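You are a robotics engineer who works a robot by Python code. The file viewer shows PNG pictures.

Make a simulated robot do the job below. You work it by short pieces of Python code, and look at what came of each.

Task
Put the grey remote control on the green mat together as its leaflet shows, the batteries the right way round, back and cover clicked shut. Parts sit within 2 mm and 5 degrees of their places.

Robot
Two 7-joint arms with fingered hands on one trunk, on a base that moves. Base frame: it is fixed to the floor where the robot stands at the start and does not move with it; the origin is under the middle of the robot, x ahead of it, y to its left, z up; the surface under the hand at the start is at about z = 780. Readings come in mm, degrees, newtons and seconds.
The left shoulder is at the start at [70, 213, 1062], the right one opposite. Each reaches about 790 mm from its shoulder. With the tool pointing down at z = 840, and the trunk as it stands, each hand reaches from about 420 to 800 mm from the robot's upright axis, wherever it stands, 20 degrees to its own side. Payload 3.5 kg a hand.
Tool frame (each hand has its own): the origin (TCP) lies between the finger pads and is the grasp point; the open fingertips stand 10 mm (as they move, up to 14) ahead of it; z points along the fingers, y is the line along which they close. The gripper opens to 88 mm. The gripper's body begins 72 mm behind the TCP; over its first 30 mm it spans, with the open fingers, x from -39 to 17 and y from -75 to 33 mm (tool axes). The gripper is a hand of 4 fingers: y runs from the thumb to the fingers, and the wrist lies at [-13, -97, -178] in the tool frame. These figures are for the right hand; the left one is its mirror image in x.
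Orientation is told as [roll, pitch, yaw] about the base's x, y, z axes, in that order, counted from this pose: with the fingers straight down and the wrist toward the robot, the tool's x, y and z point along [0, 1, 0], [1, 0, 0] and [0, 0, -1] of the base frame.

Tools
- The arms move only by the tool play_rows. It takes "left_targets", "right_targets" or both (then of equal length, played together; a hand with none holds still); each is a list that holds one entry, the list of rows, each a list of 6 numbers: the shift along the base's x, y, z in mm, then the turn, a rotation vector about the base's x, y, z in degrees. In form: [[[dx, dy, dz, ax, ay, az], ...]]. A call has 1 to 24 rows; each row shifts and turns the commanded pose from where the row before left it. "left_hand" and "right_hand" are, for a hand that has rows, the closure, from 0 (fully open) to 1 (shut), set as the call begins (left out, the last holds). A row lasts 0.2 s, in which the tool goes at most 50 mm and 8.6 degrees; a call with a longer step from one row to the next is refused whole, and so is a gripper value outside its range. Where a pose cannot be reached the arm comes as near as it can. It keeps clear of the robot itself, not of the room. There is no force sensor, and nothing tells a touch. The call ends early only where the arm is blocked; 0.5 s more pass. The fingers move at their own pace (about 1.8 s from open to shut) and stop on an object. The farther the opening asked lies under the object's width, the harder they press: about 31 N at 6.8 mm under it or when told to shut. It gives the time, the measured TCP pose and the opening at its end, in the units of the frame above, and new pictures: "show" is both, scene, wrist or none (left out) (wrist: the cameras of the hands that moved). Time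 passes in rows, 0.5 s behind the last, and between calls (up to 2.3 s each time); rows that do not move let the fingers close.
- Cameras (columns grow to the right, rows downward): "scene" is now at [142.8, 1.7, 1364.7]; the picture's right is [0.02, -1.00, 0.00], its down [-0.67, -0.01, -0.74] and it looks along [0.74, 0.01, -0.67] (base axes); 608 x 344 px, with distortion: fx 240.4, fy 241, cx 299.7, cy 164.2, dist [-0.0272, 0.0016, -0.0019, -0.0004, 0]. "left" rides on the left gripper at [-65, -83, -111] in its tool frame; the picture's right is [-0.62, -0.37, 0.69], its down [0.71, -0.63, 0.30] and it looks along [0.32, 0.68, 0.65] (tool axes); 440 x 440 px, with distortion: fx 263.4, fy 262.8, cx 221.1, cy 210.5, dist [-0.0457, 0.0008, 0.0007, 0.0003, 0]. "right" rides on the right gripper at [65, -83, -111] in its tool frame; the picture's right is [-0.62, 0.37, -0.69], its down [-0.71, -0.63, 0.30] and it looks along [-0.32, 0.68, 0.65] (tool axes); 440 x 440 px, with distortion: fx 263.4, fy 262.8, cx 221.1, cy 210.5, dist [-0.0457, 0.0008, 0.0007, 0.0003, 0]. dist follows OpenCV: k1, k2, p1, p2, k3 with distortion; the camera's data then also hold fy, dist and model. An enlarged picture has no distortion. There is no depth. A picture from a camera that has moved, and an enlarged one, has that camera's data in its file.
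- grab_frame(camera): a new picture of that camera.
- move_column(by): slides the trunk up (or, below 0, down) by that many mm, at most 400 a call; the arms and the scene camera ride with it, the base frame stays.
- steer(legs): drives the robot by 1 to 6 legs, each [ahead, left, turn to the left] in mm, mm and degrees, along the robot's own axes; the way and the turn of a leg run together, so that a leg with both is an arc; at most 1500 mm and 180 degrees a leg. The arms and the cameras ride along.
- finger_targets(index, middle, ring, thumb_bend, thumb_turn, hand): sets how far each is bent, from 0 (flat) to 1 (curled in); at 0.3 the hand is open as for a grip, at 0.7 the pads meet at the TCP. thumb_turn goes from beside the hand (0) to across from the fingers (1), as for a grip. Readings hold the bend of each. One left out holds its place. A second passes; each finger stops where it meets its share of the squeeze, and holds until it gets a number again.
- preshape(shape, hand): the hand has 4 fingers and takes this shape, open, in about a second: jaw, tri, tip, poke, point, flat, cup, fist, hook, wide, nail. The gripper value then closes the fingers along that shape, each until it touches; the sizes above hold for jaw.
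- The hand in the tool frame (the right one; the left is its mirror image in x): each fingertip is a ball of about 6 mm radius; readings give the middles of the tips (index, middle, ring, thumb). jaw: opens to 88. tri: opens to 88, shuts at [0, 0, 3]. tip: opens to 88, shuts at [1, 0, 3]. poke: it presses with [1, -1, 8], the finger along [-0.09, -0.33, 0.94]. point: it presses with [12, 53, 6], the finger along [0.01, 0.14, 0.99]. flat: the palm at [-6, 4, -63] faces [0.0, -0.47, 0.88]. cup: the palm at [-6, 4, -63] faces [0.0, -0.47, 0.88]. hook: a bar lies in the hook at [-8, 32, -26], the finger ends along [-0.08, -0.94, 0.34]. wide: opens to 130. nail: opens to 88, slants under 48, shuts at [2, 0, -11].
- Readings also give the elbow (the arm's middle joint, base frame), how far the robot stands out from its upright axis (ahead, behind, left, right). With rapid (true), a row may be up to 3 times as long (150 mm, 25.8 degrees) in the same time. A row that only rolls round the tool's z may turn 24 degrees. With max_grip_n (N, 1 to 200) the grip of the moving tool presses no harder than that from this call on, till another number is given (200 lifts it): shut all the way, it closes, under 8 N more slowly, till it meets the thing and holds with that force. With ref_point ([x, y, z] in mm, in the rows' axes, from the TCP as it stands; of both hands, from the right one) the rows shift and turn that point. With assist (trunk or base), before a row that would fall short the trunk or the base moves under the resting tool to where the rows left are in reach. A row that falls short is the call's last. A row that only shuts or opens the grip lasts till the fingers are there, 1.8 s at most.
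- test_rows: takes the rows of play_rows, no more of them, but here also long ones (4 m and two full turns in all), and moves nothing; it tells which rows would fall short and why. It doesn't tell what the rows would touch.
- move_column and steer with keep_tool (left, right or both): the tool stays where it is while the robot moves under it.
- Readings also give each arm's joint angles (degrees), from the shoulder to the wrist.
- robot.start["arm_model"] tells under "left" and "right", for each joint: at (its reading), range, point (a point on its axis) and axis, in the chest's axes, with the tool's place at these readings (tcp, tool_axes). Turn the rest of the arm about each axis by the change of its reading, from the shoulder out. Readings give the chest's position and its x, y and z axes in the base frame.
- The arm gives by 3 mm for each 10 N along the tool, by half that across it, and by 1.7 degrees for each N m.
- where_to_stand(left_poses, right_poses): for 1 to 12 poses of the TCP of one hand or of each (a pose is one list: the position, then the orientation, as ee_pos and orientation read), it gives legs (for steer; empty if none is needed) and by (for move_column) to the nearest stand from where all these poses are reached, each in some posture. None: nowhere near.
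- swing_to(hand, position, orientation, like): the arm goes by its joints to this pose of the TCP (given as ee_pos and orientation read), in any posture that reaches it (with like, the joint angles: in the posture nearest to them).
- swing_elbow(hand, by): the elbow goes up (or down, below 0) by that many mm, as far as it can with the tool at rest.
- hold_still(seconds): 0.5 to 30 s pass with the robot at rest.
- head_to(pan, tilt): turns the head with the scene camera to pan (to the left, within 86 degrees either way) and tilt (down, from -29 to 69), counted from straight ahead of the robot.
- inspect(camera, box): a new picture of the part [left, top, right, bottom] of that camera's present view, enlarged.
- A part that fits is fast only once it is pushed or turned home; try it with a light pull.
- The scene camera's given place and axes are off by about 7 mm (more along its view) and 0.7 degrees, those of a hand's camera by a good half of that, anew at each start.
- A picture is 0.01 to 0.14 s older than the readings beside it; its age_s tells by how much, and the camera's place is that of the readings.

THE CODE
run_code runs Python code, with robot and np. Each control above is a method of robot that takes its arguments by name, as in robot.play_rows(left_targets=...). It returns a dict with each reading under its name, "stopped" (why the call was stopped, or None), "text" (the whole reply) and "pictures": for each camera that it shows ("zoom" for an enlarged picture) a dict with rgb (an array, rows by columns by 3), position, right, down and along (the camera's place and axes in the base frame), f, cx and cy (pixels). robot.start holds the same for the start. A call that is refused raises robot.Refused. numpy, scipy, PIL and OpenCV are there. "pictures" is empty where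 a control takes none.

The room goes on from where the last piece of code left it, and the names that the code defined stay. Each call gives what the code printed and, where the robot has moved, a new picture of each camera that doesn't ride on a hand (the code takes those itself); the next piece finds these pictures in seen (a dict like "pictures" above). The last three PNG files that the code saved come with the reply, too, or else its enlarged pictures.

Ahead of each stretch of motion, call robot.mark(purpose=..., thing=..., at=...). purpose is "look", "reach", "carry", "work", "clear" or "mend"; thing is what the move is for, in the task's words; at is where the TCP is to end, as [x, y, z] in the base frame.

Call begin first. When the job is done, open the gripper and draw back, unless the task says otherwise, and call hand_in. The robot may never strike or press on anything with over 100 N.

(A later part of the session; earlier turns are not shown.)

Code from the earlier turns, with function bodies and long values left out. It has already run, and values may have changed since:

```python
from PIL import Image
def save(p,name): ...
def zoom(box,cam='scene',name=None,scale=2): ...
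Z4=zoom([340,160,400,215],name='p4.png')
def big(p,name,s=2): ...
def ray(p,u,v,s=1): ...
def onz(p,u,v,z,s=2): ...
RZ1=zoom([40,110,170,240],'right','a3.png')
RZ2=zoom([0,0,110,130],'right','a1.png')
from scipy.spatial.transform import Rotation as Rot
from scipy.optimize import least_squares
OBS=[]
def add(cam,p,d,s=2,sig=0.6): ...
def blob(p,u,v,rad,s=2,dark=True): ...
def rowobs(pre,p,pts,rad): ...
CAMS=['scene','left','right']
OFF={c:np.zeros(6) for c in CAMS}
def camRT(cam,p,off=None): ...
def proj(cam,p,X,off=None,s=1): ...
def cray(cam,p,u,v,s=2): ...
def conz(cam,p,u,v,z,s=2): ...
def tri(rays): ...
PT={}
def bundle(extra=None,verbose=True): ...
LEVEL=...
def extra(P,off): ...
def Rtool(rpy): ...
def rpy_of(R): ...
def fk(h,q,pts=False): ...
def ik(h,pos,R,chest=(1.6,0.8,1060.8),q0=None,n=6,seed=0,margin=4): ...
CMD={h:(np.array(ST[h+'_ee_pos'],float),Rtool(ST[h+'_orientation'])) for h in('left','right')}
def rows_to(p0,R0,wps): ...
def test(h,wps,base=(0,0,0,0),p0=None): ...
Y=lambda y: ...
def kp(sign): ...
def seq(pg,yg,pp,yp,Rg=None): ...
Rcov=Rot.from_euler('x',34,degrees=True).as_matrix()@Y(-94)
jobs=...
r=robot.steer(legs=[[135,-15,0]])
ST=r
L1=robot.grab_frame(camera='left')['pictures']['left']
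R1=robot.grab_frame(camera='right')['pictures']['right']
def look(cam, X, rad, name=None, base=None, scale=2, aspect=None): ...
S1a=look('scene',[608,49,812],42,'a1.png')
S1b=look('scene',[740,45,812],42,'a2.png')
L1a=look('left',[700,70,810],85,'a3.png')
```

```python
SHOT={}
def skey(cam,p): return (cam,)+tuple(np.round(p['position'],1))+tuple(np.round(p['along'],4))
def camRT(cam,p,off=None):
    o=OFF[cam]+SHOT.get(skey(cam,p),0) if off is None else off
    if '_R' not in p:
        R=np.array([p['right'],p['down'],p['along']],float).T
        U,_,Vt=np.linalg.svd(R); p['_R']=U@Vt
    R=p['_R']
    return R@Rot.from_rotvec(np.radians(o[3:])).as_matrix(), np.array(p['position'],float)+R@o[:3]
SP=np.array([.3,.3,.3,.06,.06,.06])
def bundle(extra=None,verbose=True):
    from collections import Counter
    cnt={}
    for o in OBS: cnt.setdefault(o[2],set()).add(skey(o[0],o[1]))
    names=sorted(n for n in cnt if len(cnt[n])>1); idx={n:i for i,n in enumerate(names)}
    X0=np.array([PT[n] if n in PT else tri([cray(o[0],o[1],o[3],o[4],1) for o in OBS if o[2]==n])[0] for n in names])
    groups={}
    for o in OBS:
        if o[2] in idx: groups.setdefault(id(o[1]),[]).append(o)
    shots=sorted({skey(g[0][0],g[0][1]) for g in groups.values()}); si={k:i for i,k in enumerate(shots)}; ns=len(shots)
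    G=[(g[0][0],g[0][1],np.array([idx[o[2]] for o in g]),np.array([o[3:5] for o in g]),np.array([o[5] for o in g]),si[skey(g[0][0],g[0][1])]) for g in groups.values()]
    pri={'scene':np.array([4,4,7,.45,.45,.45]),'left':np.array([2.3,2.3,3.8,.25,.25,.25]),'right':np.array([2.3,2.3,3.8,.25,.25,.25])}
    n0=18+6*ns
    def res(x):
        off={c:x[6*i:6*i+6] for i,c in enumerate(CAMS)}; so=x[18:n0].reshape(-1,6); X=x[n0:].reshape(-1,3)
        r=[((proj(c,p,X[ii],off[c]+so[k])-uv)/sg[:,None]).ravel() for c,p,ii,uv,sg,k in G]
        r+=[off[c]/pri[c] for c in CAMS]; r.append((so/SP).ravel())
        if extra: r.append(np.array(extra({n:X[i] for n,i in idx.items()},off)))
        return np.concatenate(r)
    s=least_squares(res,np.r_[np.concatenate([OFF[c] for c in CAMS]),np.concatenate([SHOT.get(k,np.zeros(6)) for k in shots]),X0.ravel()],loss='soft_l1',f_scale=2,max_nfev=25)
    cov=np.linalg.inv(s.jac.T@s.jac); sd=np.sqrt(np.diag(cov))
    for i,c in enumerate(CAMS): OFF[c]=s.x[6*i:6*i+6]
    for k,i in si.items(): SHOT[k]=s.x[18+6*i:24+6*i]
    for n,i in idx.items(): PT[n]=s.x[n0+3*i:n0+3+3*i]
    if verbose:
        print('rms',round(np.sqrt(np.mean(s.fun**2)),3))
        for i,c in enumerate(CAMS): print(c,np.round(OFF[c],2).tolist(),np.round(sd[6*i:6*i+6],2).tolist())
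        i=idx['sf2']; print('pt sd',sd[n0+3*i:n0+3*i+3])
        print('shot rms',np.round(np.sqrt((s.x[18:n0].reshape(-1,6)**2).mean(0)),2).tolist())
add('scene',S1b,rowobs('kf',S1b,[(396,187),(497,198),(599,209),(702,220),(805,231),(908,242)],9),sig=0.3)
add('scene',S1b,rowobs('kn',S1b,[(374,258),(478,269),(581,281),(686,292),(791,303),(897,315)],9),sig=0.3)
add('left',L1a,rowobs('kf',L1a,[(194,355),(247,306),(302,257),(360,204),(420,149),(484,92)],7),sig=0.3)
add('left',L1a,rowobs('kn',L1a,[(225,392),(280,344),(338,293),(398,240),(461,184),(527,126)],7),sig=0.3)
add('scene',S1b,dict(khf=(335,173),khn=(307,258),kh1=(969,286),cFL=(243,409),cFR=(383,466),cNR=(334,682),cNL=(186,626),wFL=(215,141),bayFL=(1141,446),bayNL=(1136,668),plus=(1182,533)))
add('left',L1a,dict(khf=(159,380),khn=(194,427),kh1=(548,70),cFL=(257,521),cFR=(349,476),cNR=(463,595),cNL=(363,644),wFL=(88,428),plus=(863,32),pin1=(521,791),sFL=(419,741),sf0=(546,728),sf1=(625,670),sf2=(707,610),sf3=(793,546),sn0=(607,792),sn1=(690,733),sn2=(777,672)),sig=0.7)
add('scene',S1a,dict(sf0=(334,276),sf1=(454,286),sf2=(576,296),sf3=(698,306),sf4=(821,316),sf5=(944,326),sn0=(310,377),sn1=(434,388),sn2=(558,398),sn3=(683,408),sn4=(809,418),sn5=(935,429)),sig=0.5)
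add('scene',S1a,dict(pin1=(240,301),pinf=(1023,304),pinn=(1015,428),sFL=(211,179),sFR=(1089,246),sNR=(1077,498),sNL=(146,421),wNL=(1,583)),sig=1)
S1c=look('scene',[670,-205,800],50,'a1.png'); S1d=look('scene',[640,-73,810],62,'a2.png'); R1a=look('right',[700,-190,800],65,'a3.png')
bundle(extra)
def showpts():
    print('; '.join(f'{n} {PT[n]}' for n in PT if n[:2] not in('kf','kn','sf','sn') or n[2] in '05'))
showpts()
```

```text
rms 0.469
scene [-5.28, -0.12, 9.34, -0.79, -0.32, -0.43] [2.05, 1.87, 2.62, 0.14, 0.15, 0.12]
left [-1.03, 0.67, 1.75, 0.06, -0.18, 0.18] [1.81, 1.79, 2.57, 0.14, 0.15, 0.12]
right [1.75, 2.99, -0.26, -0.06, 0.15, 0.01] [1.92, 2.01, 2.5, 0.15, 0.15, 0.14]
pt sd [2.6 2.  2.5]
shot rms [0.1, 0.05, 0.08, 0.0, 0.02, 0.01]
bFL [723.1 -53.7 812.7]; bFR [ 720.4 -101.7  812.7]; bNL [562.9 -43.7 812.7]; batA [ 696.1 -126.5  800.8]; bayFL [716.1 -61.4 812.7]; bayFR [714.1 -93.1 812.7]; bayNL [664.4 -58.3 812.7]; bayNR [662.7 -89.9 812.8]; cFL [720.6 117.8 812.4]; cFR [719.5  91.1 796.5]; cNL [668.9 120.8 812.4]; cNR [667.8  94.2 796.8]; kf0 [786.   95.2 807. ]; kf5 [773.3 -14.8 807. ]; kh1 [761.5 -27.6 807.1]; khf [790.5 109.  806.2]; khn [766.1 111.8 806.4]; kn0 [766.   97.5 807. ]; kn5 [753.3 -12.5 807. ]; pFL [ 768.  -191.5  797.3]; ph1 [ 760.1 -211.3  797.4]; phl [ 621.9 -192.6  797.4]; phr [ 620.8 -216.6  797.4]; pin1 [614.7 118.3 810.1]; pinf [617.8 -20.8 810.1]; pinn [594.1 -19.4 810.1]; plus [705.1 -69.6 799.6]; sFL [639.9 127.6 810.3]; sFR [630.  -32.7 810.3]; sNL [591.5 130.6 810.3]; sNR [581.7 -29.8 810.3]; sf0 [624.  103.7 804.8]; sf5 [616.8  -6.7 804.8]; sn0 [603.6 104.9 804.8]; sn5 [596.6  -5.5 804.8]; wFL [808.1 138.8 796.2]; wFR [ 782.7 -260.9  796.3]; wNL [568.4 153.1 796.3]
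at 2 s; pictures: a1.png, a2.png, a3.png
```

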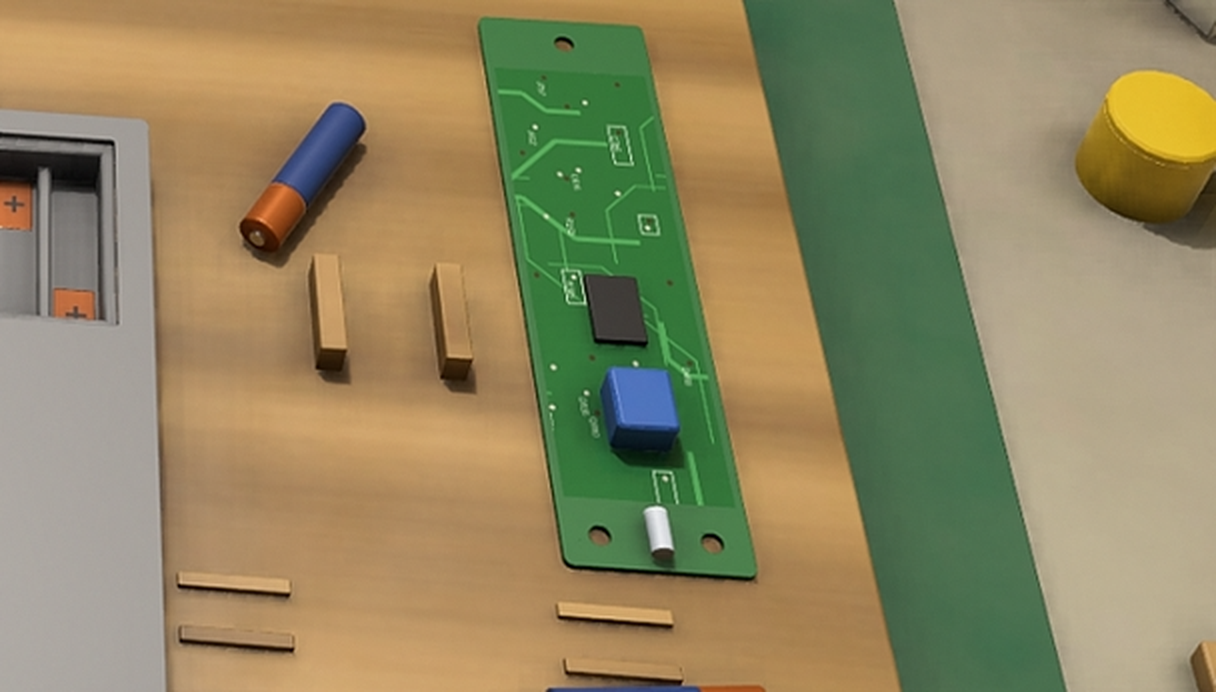

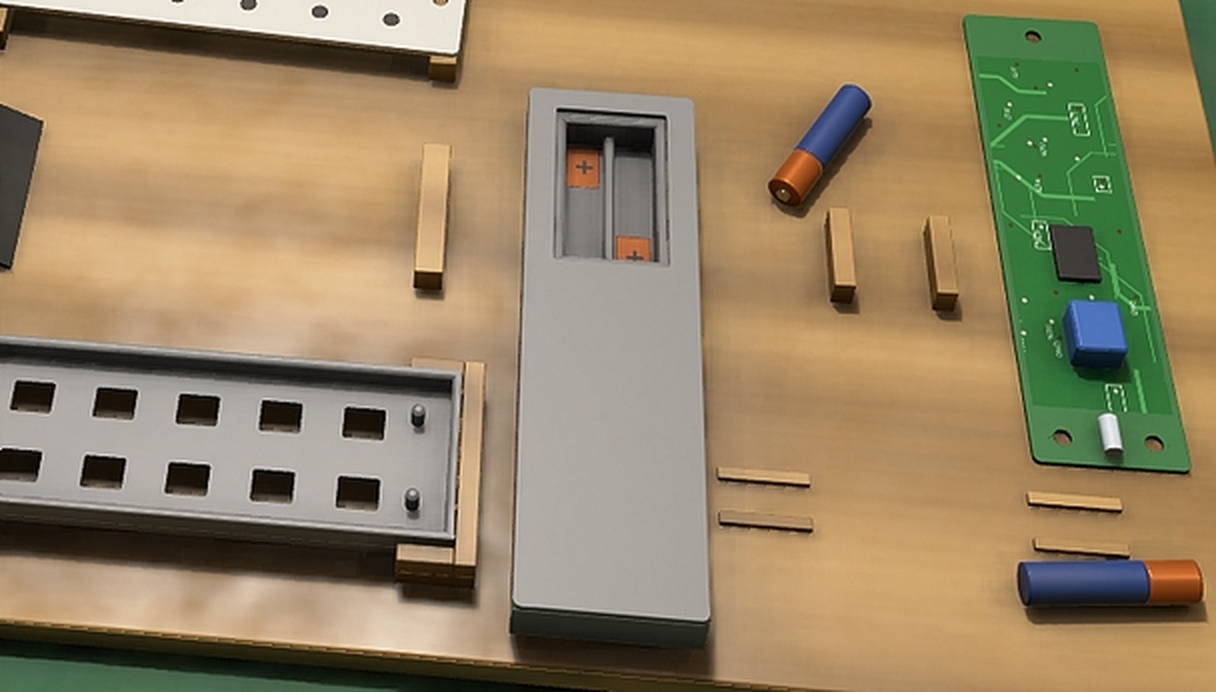

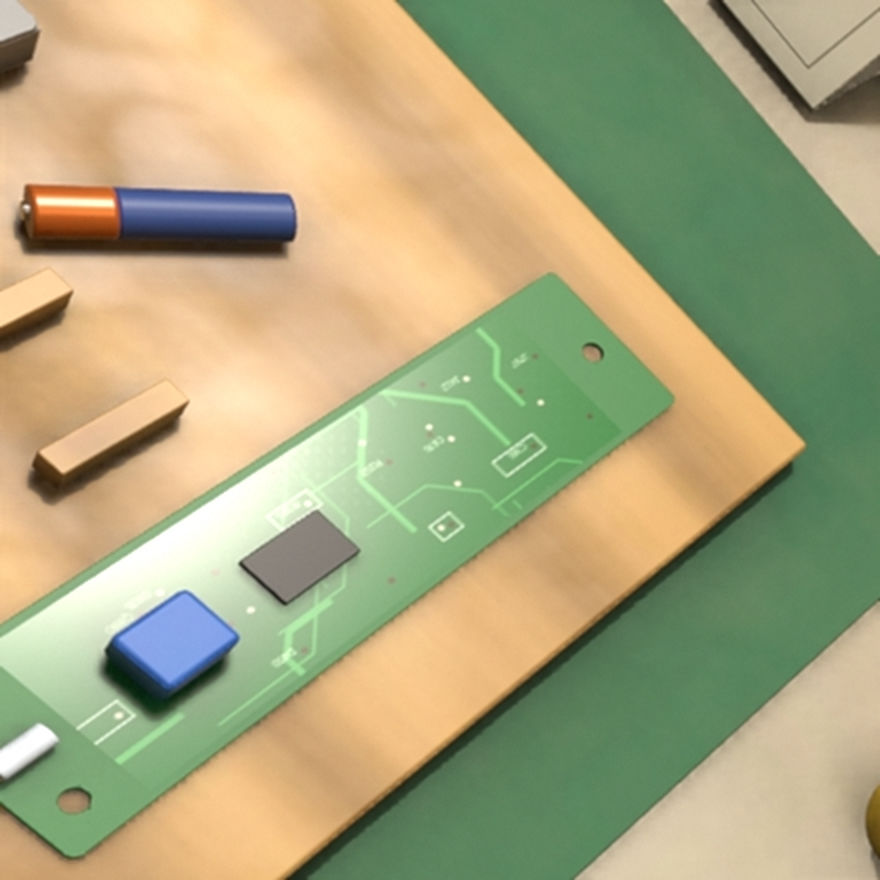

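```python
add('scene',S1c,dict(ph1=(564,44),phl=(599,535),phr=(712,543),batA=(258,239),plus=(14,203),plus2=(76,314),pd1=(585,102),pd2=(618,193),pd3=(636,363),chFL=(586,275),chFR=(636,277),chNR=(647,342),chNL=(595,340)))
add('right',R1a,dict(ph1=(593,352),phr=(74,800),batA=(24,210),wFR=(805,446),pd1=(541,402),pd2=(458,483),pd3=(250,610),chFL=(319,510),chFR=(360,550),chNR=(286,603),chNL=(240,563)))
add('right',RZ1,dict(pd1=(669,330),pd2=(618,386),pd3=(488,465),chFL=(524,397),chFR=(558,427),chNR=(514,462),chNL=(480,431)))
add('scene',Z4,dict(pd1=(593,106),pd2=(622,178)))
add('scene',S1d,dict(bayFL=(553,107),bayFR=(669,115),bayNR=(669,265),bayNL=(552,256),bFL=(529,87),bFR=(694,98),bNL=(511,603),plus=(583,167),plus2=(635,257)),sig=0.8)
add('right',RZ2,dict(plus2=(468,770)))
LEVEL[-1]+=['pd1','pd2','pd3']; LEVEL.append(['chFL','chFR','chNR','chNL']); LEVEL.append(['plus','plus2'])
bundle(extra); showpts()
zk=PT['kf0'][2]
kc=[conz('scene',S1b,*q,zk) for q in [(309,141),(1016,217),(996,367),(263,285)]]
print(kc,[round(np.linalg.norm(kc[i]-kc[i-1]),1) for i in range(4)],np.mean(kc,0))
zs=PT['sf0'][2]
print('floor far corners',[conz('scene',S1a,*q,zs) for q in [(223,217),(1071,283)]])
f1=zoom([250,320,320,390],'left','a1.png'); f2=zoom([150,170,230,250],'left','a2.png'); S1e=look('scene',[608,-5,812],22,'a3.png')
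```

```text
rms 0.526
scene [-5.14, 0.05, 9.24, -0.75, -0.37, -0.48] [2.02, 1.84, 2.6, 0.13, 0.14, 0.11]
left [-1.18, 0.8, 1.87, 0.03, -0.22, 0.11] [1.82, 1.78, 2.55, 0.13, 0.14, 0.11]
right [1.89, 3.12, -0.07, -0.0, 0.19, -0.06] [1.89, 2.01, 2.47, 0.13, 0.14, 0.12]
pt sd [2.4 2.  2.3]
shot rms [0.12, 0.08, 0.08, 0.02, 0.02, 0.02]
bFL [724.1 -53.2 812.5]; bFR [ 721.4 -101.3  812.5]; bNL [563.7 -43.5 812.5]; batA [ 696.5 -126.1  801. ]; bayFL [716.9 -60.9 812.5]; bayFR [715.  -92.8 812.5]; bayNL [665.1 -57.9 812.5]; bayNR [663.5 -89.6 812.6]; cFL [721.1 118.3 812.3]; cFR [720.1  91.6 796.4]; cNL [669.3 121.3 812.2]; cNR [668.3  94.7 796.6]; kf0 [786.5  95.8 806.9]; kf5 [774.  -14.2 806.9]; kh1 [762.3 -27.1 807. ]; khf [791.1 109.7 806. ]; khn [766.6 112.4 806.3]; kn0 [766.5  98.1 806.9]; kn5 [754.  -12.  806.9]; pFL [ 769.1 -191.2  797.1]; ph1 [ 761.1 -211.   797.1]; phl [ 622.7 -192.4  797.2]; phr [ 621.6 -216.6  797.1]; pin1 [615.1 118.8 809.9]; pinf [618.4 -20.5 809.9]; pinn [594.6 -19.2 809.9]; plus [705.7 -69.2 799.7]; sFL [640.2 128.1 810.1]; sFR [630.6 -32.4 810.1]; sNL [591.8 131.  810.1]; sNR [582.2 -29.5 810.1]; sf0 [624.4 104.1 804.6]; sf5 [617.4  -6.4 804.6]; sn0 [604.  105.3 804.6]; sn5 [597.2  -5.2 804.6]; wFL [808.9 139.6 795.8]; wFR [ 784.1 -260.8  795.8]; wNL [568.8 153.6 795.8]; chFL [ 689.9 -202.4  798.3]; chFR [ 689.5 -213.6  798.4]; chNL [ 672.  -201.4  798.3]; chNR [ 671.8 -212.8  798.4]; pd1 [ 742.5 -212.7  797.1]; pd2 [ 714.9 -215.2  797.2]; pd3 [ 666.7 -209.5  797.2]; plus2 [674.9 -81.9 799.7]
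[array([799.5, 116.4, 806.9]), array([781.9, -37.1, 806.9]), array([740.8, -32.5, 806.9]), array([758.3, 120.4, 806.9])] [np.float64(41.4), np.float64(154.5), np.float64(41.3), np.float64(153.8)] [770.1  41.8 806.9]
floor far corners [array([635.8, 126.1, 804.6]), array([626.6, -29.1, 804.6])]
at 2 s; pictures: a1.png, a2.png, a3.png
```

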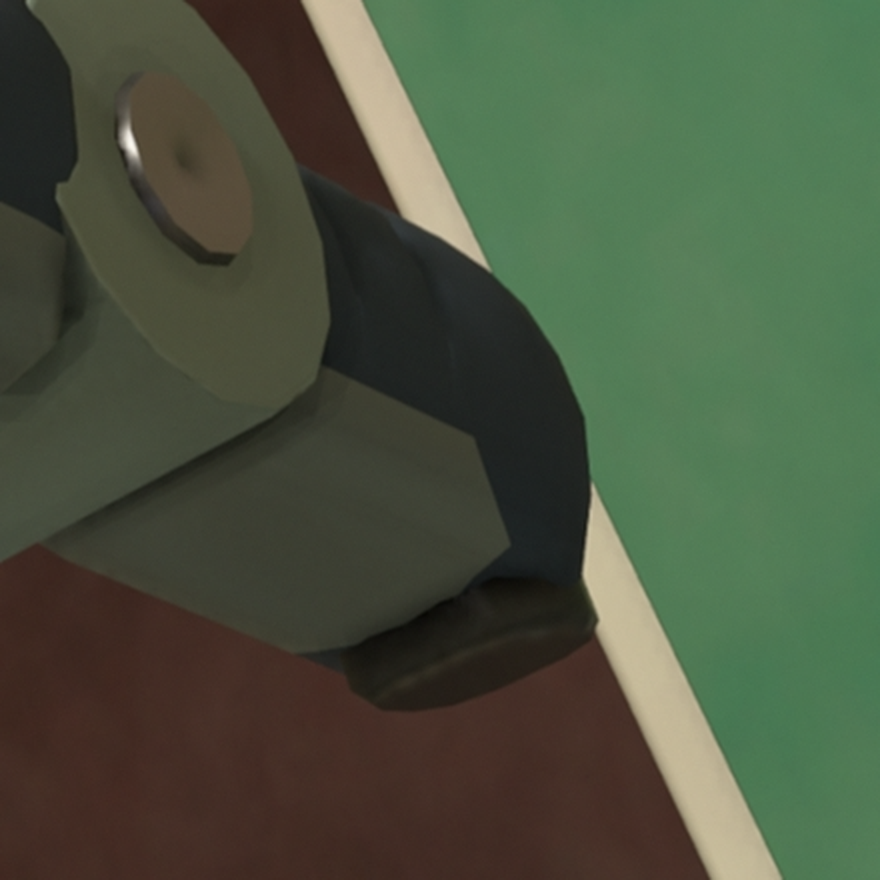

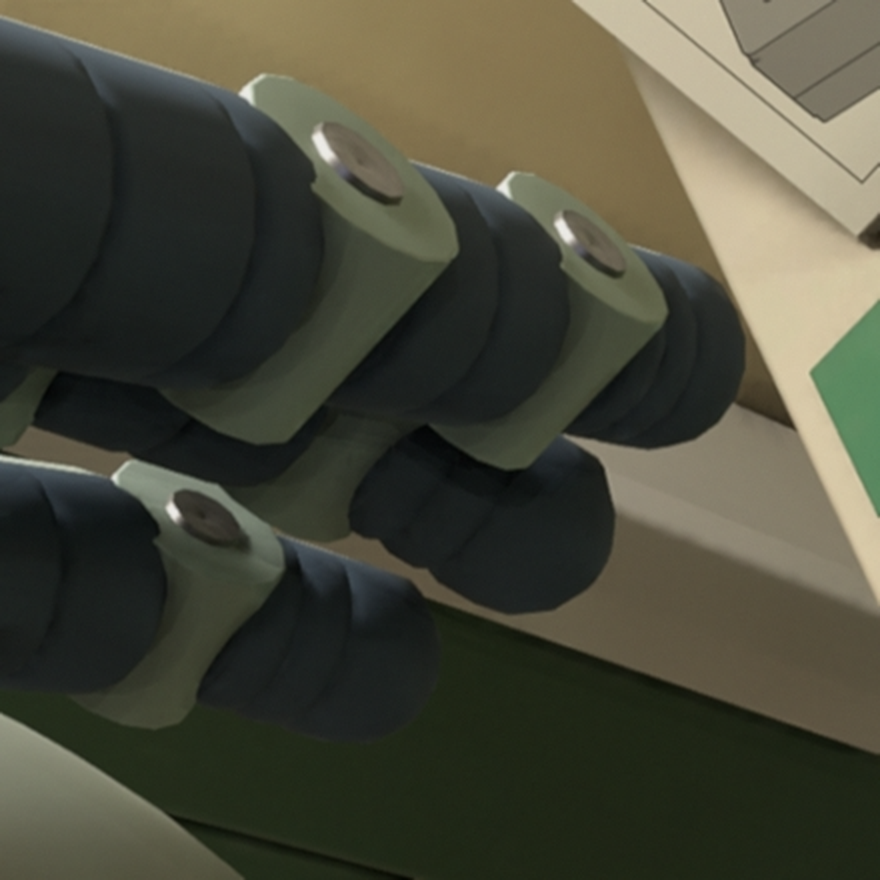

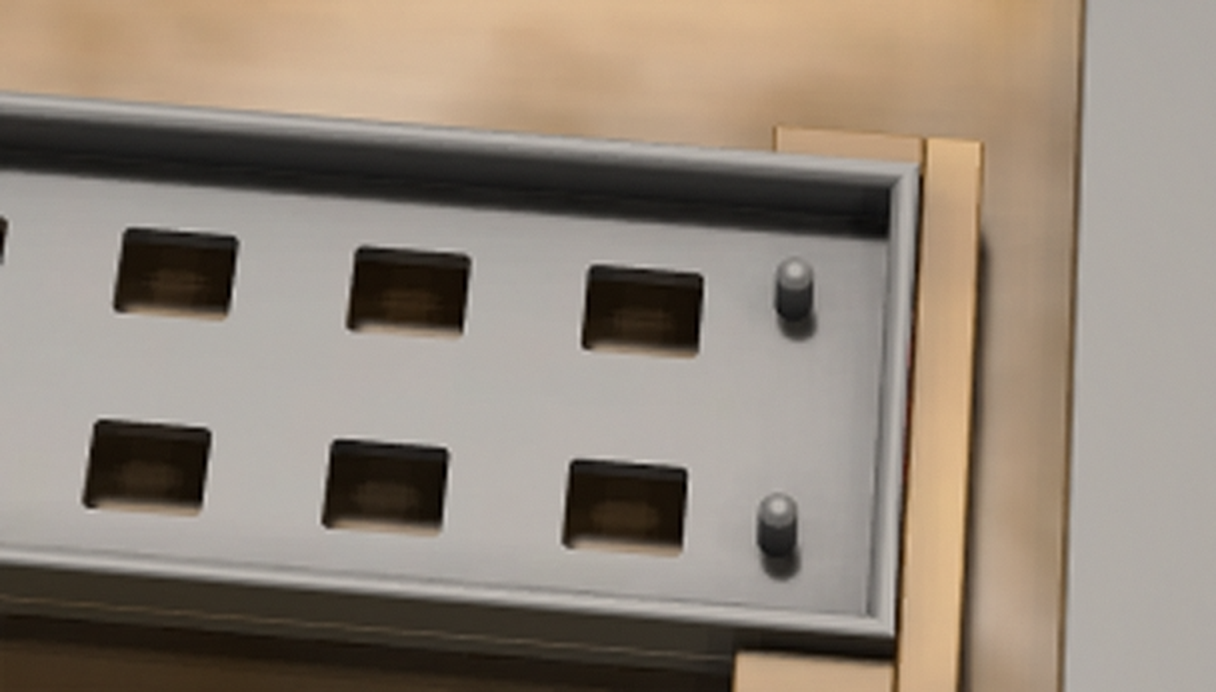

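```python
from scipy.spatial.transform import Slerp
def meas(h,r=None):
    r=r or ST; return np.array(r[h+'_ee_pos'],float),Rtool(r[h+'_orientation'])
for h in('left','right'): CMD[h]=meas(h)
def path_rows(p0,R0,wps,vmax=40,wmax=7.0,nmin=1,blend=0,ease=True):
    # wps: [(pos,R)]; smooth timing along the polyline, corners rounded by blend (mm)
    P=[np.array(p0,float)]+[np.array(w[0],float) for w in wps]; Rs=Rot.from_matrix([R0]+[w[1] for w in wps])
    seg=[max(np.linalg.norm(P[i+1]-P[i])/vmax,np.degrees((Rs[i+1]*Rs[i].inv()).magnitude())/wmax,1e-3) for i in range(len(wps))]
    T=np.r_[0,np.cumsum(seg)]; tot=T[-1]; sl=Slerp(T,Rs); P=np.array(P)
    n=max(nmin,int(np.ceil(tot+(1.5 if ease and tot>1 else 0)-1e-6)))
    w=np.ones(n)
    if ease and n>=3: w[0]=w[-1]=0.45
    if ease and n>=6: w[0]=w[-1]=0.35; w[1]=w[-2]=0.8
    t=np.clip(np.cumsum(w)/w.sum()*tot,0,tot)
    pos=np.c_[[np.interp(t,T,P[:,k]) for k in range(3)]].T
    if blend:
        full=np.vstack([P[0],pos]); 
        for _ in range(blend): full[1:-1]=0.25*full[:-2]+0.5*full[1:-1]+0.25*full[2:]
        pos=full[1:]
    return rows_to(p0,R0,list(zip(pos,sl(t).as_matrix())))
def report(h,r=None):
    r=r or ST
    print(h,r[h+'_ee_pos'],r[h+'_orientation'],'open',r[h+'_opening'],'stop',r['stopped'],'t',r['time']); print('  tips',r[h+'_fingertips'],'q',r[h+'_joint angles'])
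def play(h,rows,hand=None,grip=None,show=None,**kw):
    global ST
    for i in range(0,len(rows),24):
        a={h+'_targets':[rows[i:i+24]]}
        if hand is not None and i==0: a[h+'_hand']=float(hand)
        if grip is not None and i==0: a['max_grip_n']=grip
        if show: a['show']=show
        ST=robot.play_rows(**a,**kw)
        p,R=CMD[h]
        for w in rows[i:i+24]: p=p+w[:3]; R=Rot.from_rotvec(np.radians(w[3:])).as_matrix()@R
        CMD[h]=(p,R)
        if ST['stopped'] or 'short' in ST['text']: print(ST['text']); break
    report(h); return ST
def go(h,wps,hand=None,grip=None,check=True,ref='meas',dry=False,**kw):
    p0,R0=meas(h) if ref=='meas' else CMD[h]
    rows=path_rows(p0,R0,wps,**kw)
    if check and len(rows)<=24:
        t=robot.test_rows(**{h+'_targets':[rows]})['text']
        if 'every row is in reach' not in t: print('NOT MOVED:',t); return None
    if dry: print(len(rows),'rows'); print(np.array(rows)); return rows
    return play(h,rows,hand,grip)
KY=np.degrees(np.arctan2(*((PT['kf0']+PT['kn0']-PT['kf5']-PT['kn5'])[[1,0]])))-90
KC=np.mean(kc,0); print(KY,KC)
robot.mark(purpose='reach',thing='keypad',at=[770,42,812])
ST=robot.preshape(shape='tri',hand='left'); report('left')
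go('left',[([765,44,900],Y(KY)),([KC[0],KC[1],862],Y(KY))],hand=0.36,blend=1)
L2=robot.grab_frame(camera='left')['pictures']['left']; big(L2,'L0.png')
```

```text
-6.486468729892323 [770.1  41.8 806.9]
left [577.1, 144.5, 1044.4] [0.0, 0.1, 0.1] open 86.1 stop None t 2.8
  tips [[-6.7, 48.1, 2.1], [6.5, 50.2, 2.6], [21.7, -5.9, -44.3], [-0.6, -49.9, 0.8]] q [169.7, 27.4, 40.2, 124.7, 48.2, -16.9, -3.2]
left [772.8, 42.4, 864.8] [0.0, 0.2, -6.5] open 57.7 stop None t 5.6
  tips [[-6.4, 34.6, 4.1], [7.4, 33.5, 3.0], [21.5, -6.1, -46.9], [-0.3, -34.8, 3.0]] q [121.4, 3.4, 38.7, 78.1, 34.4, -4.6, -15.7]
at 6 s; pictures: scene, L0.png
```

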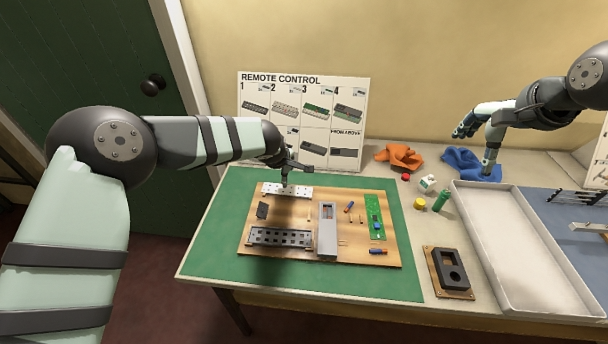

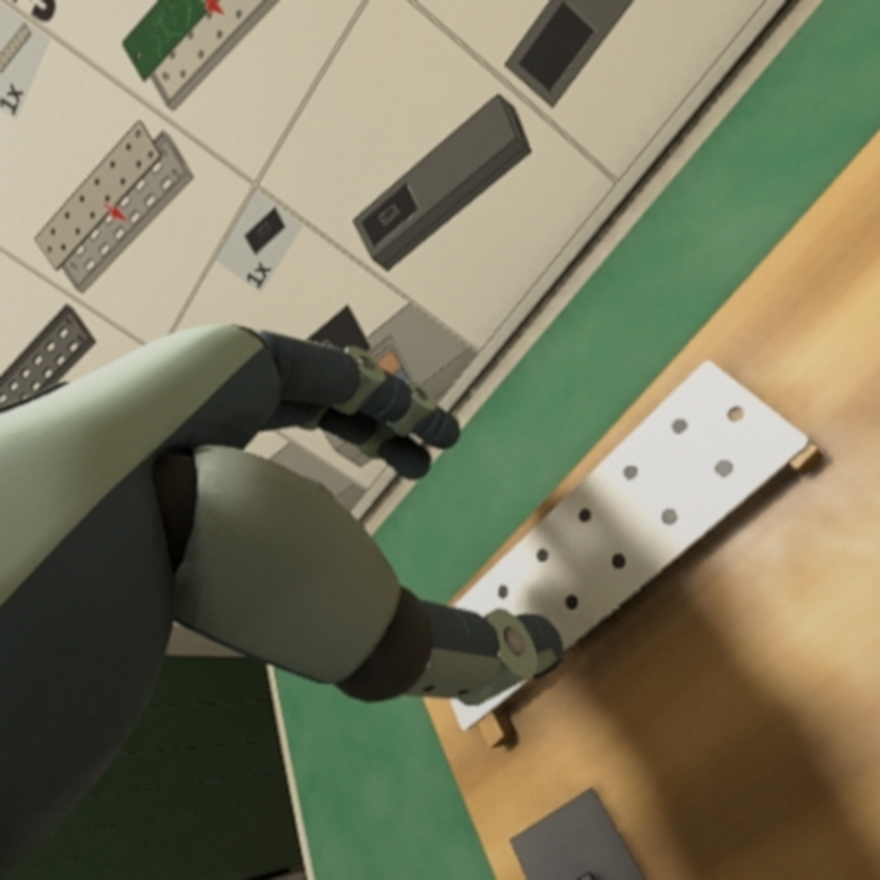

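```python
L2a=zoom([215,165,425,375],'left','a1.png'); L2b=zoom([175,185,245,255],'left','a2.png'); S2a=look('scene',[760,45,830],40,'a3.png')
p,R=meas('left'); 
for t in ST['left_fingertips']: 
    X=p+R@np.array(t); print(t,proj('left',L2b,X,s=2),proj('left',L2b,X,off=np.zeros(6),s=2),6*2*L2b['f']/np.linalg.norm(X-L2b['position']))
print({n:proj('left',L2a,PT[n],s=2).round().tolist() for n in PT if n[0]=='k'})
```

```text
[-6.4, 34.6, 4.1] [599.3 350.2] [564.3 363.1] 112.80910679619869
[7.4, 33.5, 3.0] [433.4 541.3] [400.2 551.6] 110.48718262338784
[21.5, -6.1, -46.9] [-416.1 1181.5] [-447.7 1186.9] 148.70332803483208
[-0.3, -34.8, 3.0] [1152.  1595.8] [1098.2 1595.9] 141.36525691803914
{'kf0': [79.0, 582.0], 'kf1': [152.0, 514.0], 'kf2': [230.0, 440.0], 'kf3': [314.0, 361.0], 'kf4': [405.0, 275.0], 'kf5': [503.0, 183.0], 'kh1': [618.0, 158.0], 'khf': [32.0, 611.0], 'khn': [80.0, 727.0], 'kn0': [123.0, 678.0], 'kn1': [203.0, 608.0], 'kn2': [289.0, 532.0], 'kn3': [382.0, 451.0], 'kn4': [483.0, 362.0], 'kn5': [594.0, 265.0]}
at 6 s; pictures: a1.png, a2.png, a3.png
```

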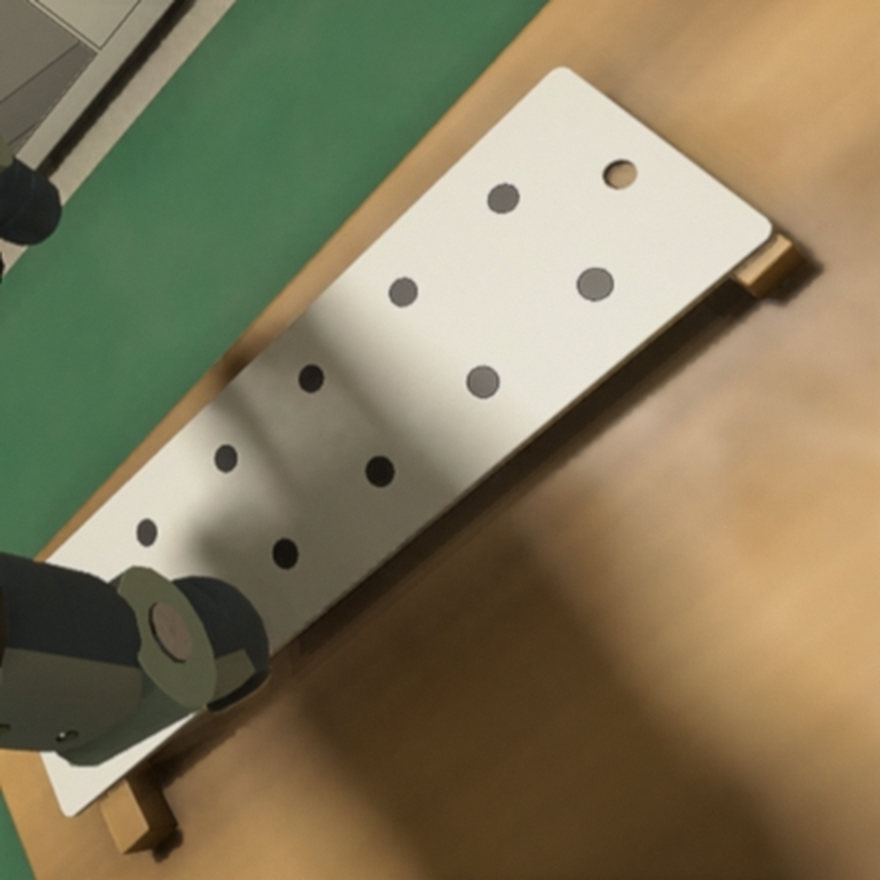

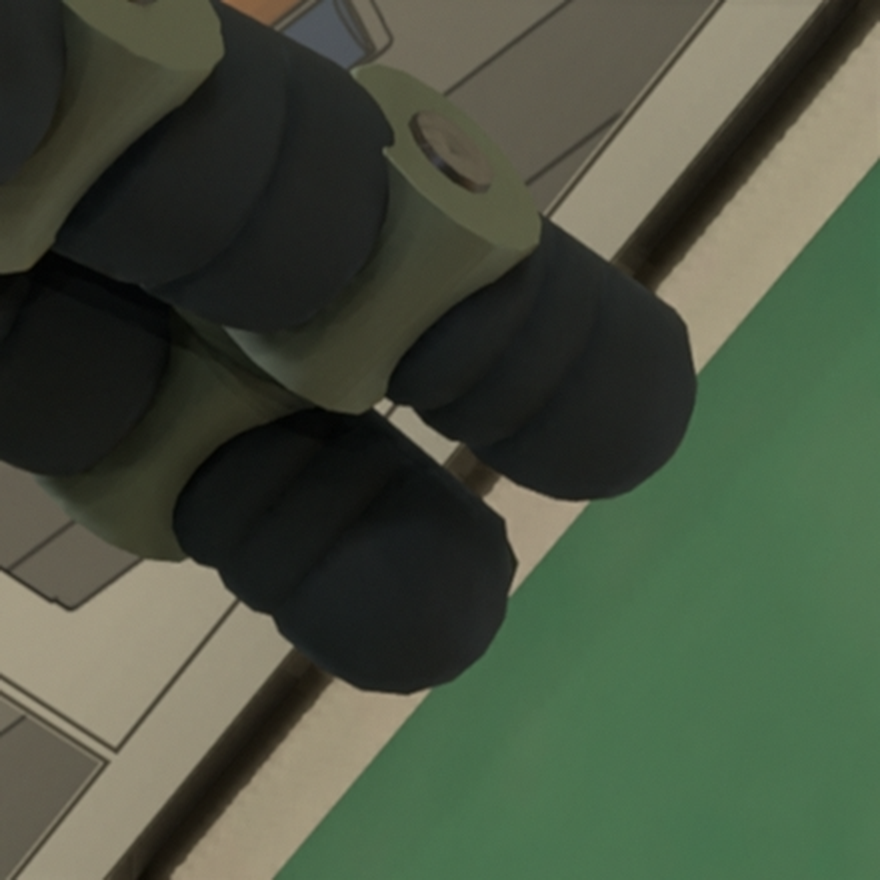

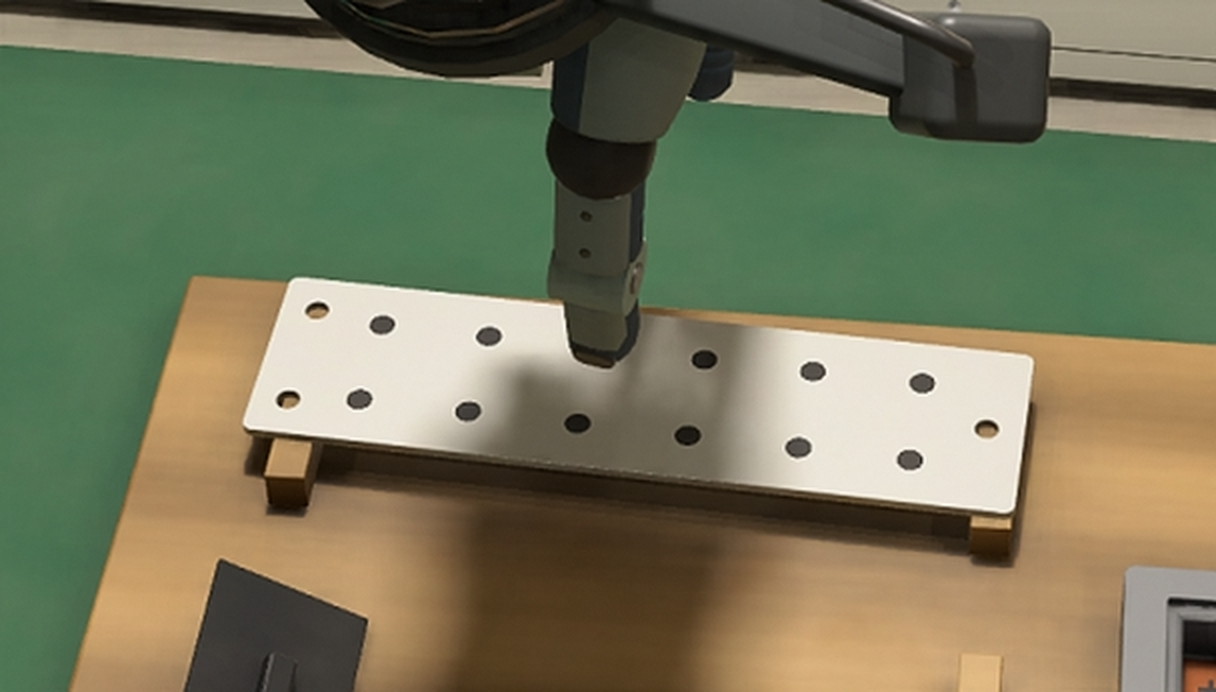

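```python
TIPOBS=[]
def addtip(h,pic,i,u,v,sig=8,r=None):
    p,R=meas(h,r); TIPOBS.append((h,pic,p+R@np.array((r or ST)[h+'_fingertips'][i]),np.array([u,v],float),sig))
addtip('left',L2b,0,584,385); addtip('left',L2b,1,398,577)
def extra(P,off):
    r=[]
    for g in LEVEL:
        z=np.array([P[n][2] for n in g if n in P]); r+=list((z-z.mean())/0.1)
    for c,p,X,uv,sg in TIPOBS: r+=list((proj(c,p,X,off[c],s=2)-uv)/sg)
    return r
def dots(cam,p,d,rad,sig=0.3): add(cam,p,{n:blob(p,*q,rad) for n,q in d.items()},sig=sig)
dots('left',L2a,dict(kf1=(147,532),kf2=(226,458),kf3=(311,378),kf4=(403,291),kf5=(503,198),kn2=(285,553),kn3=(380,471),kn4=(483,381),kn5=(595,284)),11.5)
dots('scene',S2a,dict(kf0=(382,324),kf1=(488,336),kf3=(704,359),kf4=(812,371),kf5=(922,383),kn0=(358,399),kn1=(468,411),kn2=(577,423),kn3=(687,435),kn4=(798,447),kn5=(909,459)),9)
add('left',L2a,dict(kh1=(620,174)))
bundle(extra); showpts()
zk=PT['kf0'][2]
kc=[conz('scene',S1b,*q,zk) for q in [(309,141),(1016,217),(996,367),(263,285)]]; KC=np.mean(kc,0); print(KC)
print('corner from L2a',conz('left',L2a,562,63,zk),conz('left',L2a,776,228,zk),kc)
for c,p,X,uv,sg in TIPOBS: print(proj(c,p,X,OFF[c],s=2)-uv)
```

```text
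rms 0.541
scene [-3.95, -0.43, 14.23, -0.79, -0.47, -0.56] [1.33, 1.05, 2.14, 0.09, 0.09, 0.1]
left [-0.0, -1.16, 3.87, -0.04, -0.2, 0.06] [0.45, 0.41, 2.41, 0.09, 0.09, 0.09]
right [0.93, 1.24, 1.97, 0.04, 0.1, -0.16] [1.41, 1.34, 1.99, 0.11, 0.13, 0.11]
pt sd [1.7 0.9 1.8]
shot rms [0.14, 0.21, 0.22, 0.03, 0.03, 0.03]
bFL [723.3 -52.8 814.2]; bFR [ 720.7 -100.5  814.2]; bNL [564.4 -43.5 814.2]; batA [ 696.2 -125.1  802.6]; bayFL [716.2 -60.5 814.1]; bayFR [714.3 -92.1 814.2]; bayNL [664.9 -57.6 814.2]; bayNR [663.3 -89.  814.2]; cFL [720.  117.2 813.8]; cFR [719.   90.6 798.1]; cNL [668.9 120.1 813.6]; cNR [667.8  93.6 798.2]; kf0 [784.7  94.9 808.7]; kf5 [772.5 -14.2 808.7]; kh1 [760.9 -26.9 808.7]; khf [789.  108.6 807.9]; khn [764.9 111.3 808.1]; kn0 [764.8  97.1 808.7]; kn5 [752.7 -12.  808.7]; pFL [ 768.2 -189.6  798.7]; ph1 [ 760.4 -209.2  798.7]; phl [ 623.2 -191.1  798.7]; phr [ 622.1 -215.   798.7]; pin1 [615.  117.4 811.5]; pinf [618.4 -20.5 811.5]; pinn [595.  -19.3 811.5]; plus [705.1 -68.7 801.4]; sFL [640.1 126.7 811.5]; sFR [630.8 -32.5 811.5]; sNL [592.1 129.5 811.5]; sNR [582.8 -29.7 811.5]; sf0 [624.5 102.9 806. ]; sf5 [617.7  -6.7 806. ]; sn0 [604.2 104.1 806. ]; sn5 [597.6  -5.5 806. ]; wFL [806.8 138.3 797.6]; wFR [ 783.1 -258.6  797.6]; wNL [569.  151.8 797.6]; chFL [ 689.9 -200.8  799.8]; chFR [ 689.5 -211.9  799.8]; chNL [ 672.1 -199.8  799.8]; chNR [ 671.9 -211.2  799.8]; pd1 [ 741.9 -210.9  798.7]; pd2 [ 714.6 -213.5  798.7]; pd3 [ 666.9 -207.9  798.7]; plus2 [674.5 -81.3 801.4]
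[768.5  41.4 808.7]
corner from L2a [780.2 -36.7 808.7] [740.1 -31.9 808.7] [array([797.5, 115.3, 808.7]), array([780.3, -36.8, 808.7]), array([739.6, -32.2, 808.7]), array([756.7, 119.2, 808.7])]
[-8.2 -0.8]
[10.2 -0.3]
at 6 s; pictures: none, as the robot has not moved
```

```python
from PIL import ImageDraw
def ballpts(cam,pic,X,r=6,off=None):
    R,t=camRT(cam,pic,off); d=X-t; D=np.linalg.norm(d); d/=D; a=np.cross(d,[0,0,1.]); a/=np.linalg.norm(a); b=np.cross(d,a)
    th=np.linspace(0,2*np.pi,40); return X+r*(np.outer(np.cos(th),a)+np.outer(np.sin(th),b))
def overlay(cam,pic,name,lines=(),pts=(),s=2,off=None,gamma=1):
    rgb=(255*(pic['rgb']/255.)**gamma).astype(np.uint8)
    im=Image.fromarray(rgb); im=im.resize((im.width*s,im.height*s),Image.LANCZOS); d=ImageDraw.Draw(im)
    for L in lines: d.line([tuple(q) for q in proj(cam,pic,np.array(L,float),off,s=s)],fill=(255,0,0),width=1)
    for X in pts:
        u,v=proj(cam,pic,np.array(X,float),off,s=s); d.line([(u-4,v),(u+4,v)],fill=(255,0,255)); d.line([(u,v-4),(u,v+4)],fill=(255,0,255))
    im.save(name)
def tipsW(h,r=None):
    p,R=meas(h,r); return [p+R@np.array(t) for t in (r or ST)[h+'_fingertips']]
tw=tipsW('left')
L2c=look('left',tw[3],35,base=L2); S2b=look('scene',tw[3],25)
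overlay('left',L2c,'a1.png',[ballpts('left',L2c,tw[3])],[tw[3]],off=OFF['left'],gamma=0.6); overlay('scene',S2b,'a2.png',[ballpts('scene',S2b,tw[3])],[tw[3]],gamma=0.6)
overlay('left',L2b,'a3.png',[ballpts('left',L2b,tw[i]) for i in(0,1)],tw[:2],off=OFF['left'],gamma=0.6)
print(proj('left',L2c,tw[3],OFF['left'],2),proj('scene',S2b,tw[3],s=2))
```

```text
[442.7 431.5] [610.6 359.8]
at 6 s; pictures: a1.png, a2.png, a3.png
```

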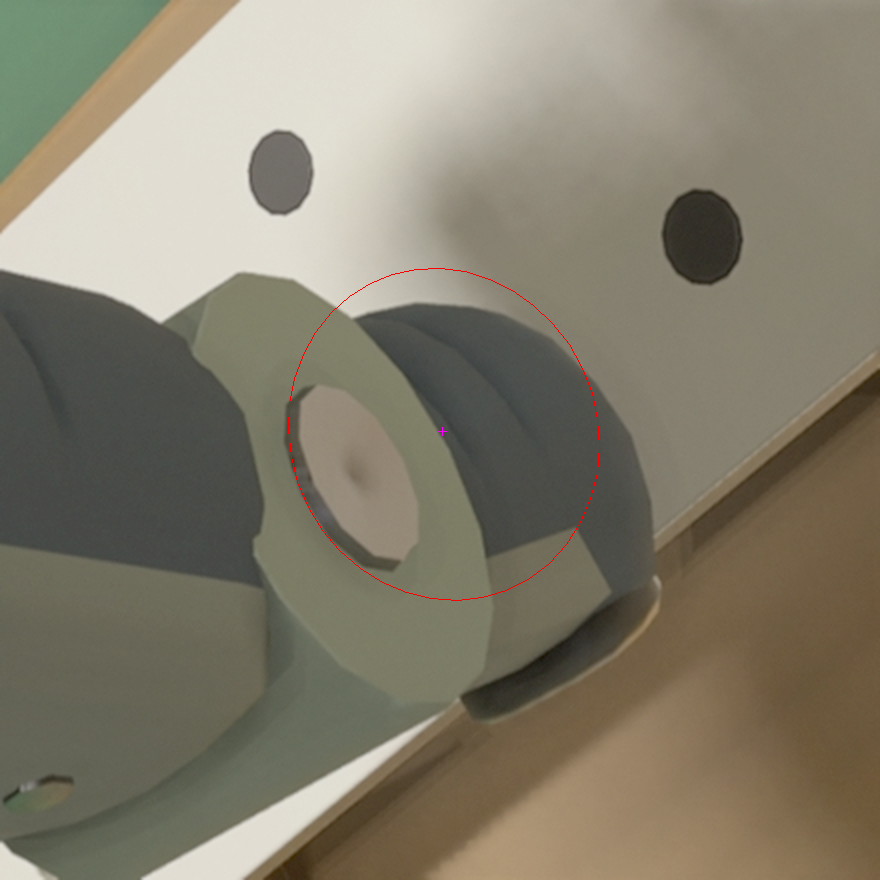

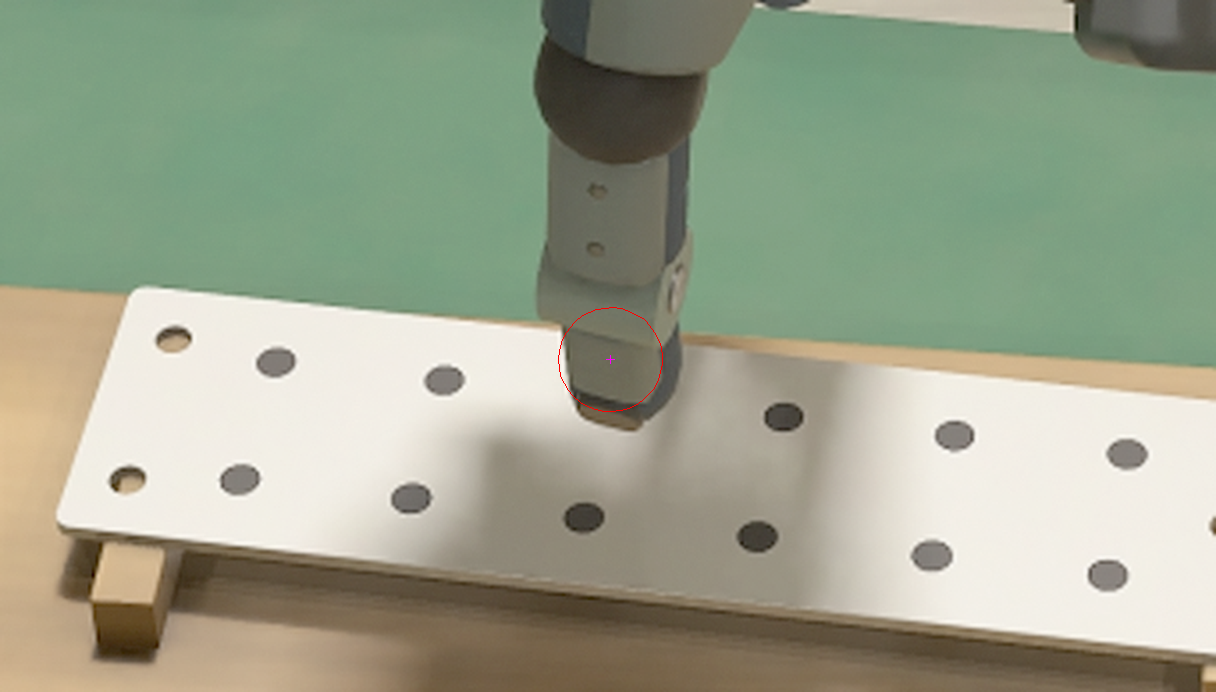

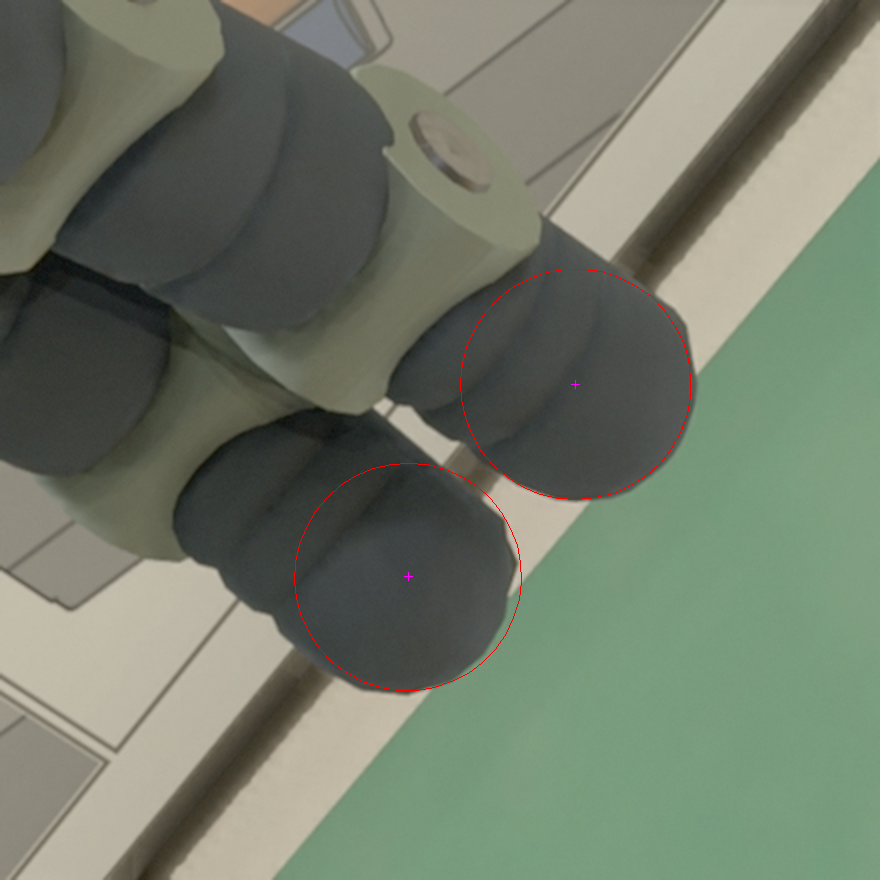

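```python
R2=robot.grab_frame(camera='right')['pictures']['right']
twr=tipsW('right')
R2a=look('right',twr[3],35,base=R2); R2b=look('right',twr[1],40,base=R2)
overlay('right',R2a,'a1.png',[ballpts('right',R2a,twr[3])],[twr[3]],off=OFF['right'],gamma=0.6)
overlay('right',R2b,'a2.png',[ballpts('right',R2b,twr[i]) for i in range(3)],twr[:3],off=OFF['right'],gamma=0.6)
r1={'left_ee_pos':[580.1,144.6,1044.1],'left_orientation':[0,.2,.1],'left_fingertips':[[-4.8,49.8,1.7],[8.7,50.0,3.3],[23.1,50.6,-0.2],[-0.6,-49.9,0.8]]}
tw1=tipsW('left',r1)
overlay('left',f1,'b1.png',[ballpts('left',f1,tw1[3])],[tw1[3]],off=OFF['left'],gamma=0.6)
overlay('left',f2,'b2.png',[ballpts('left',f2,tw1[i]) for i in range(3)],tw1[:3],off=OFF['left'],gamma=0.6)
def hcat(names,out):
    ims=[Image.open(n) for n in names]; W=sum(i.width for i in ims); o=Image.new('RGB',(W,max(i.height for i in ims))); x=0
    for i in ims: o.paste(i,(x,0)); x+=i.width
    o.save(out)
hcat(['a1.png','a2.png'],'c1.png'); hcat(['b1.png','b2.png'],'c2.png')
import os
for n in('a1','a2','b1','b2'): os.remove(n+'.png')
print([proj('right',R2b,X,OFF['right'],2) for X in twr[:3]],[proj('left',f2,X,OFF['left'],2) for X in tw1[:3]])
```

```text
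[array([311.6, 295.8]), array([445.3, 443.5]), array([593.7, 581.6])] [array([641.2, 371.5]), array([532.8, 528.4]), array([360.9, 661.9])]
at 6 s; pictures: c1.png, c2.png
```

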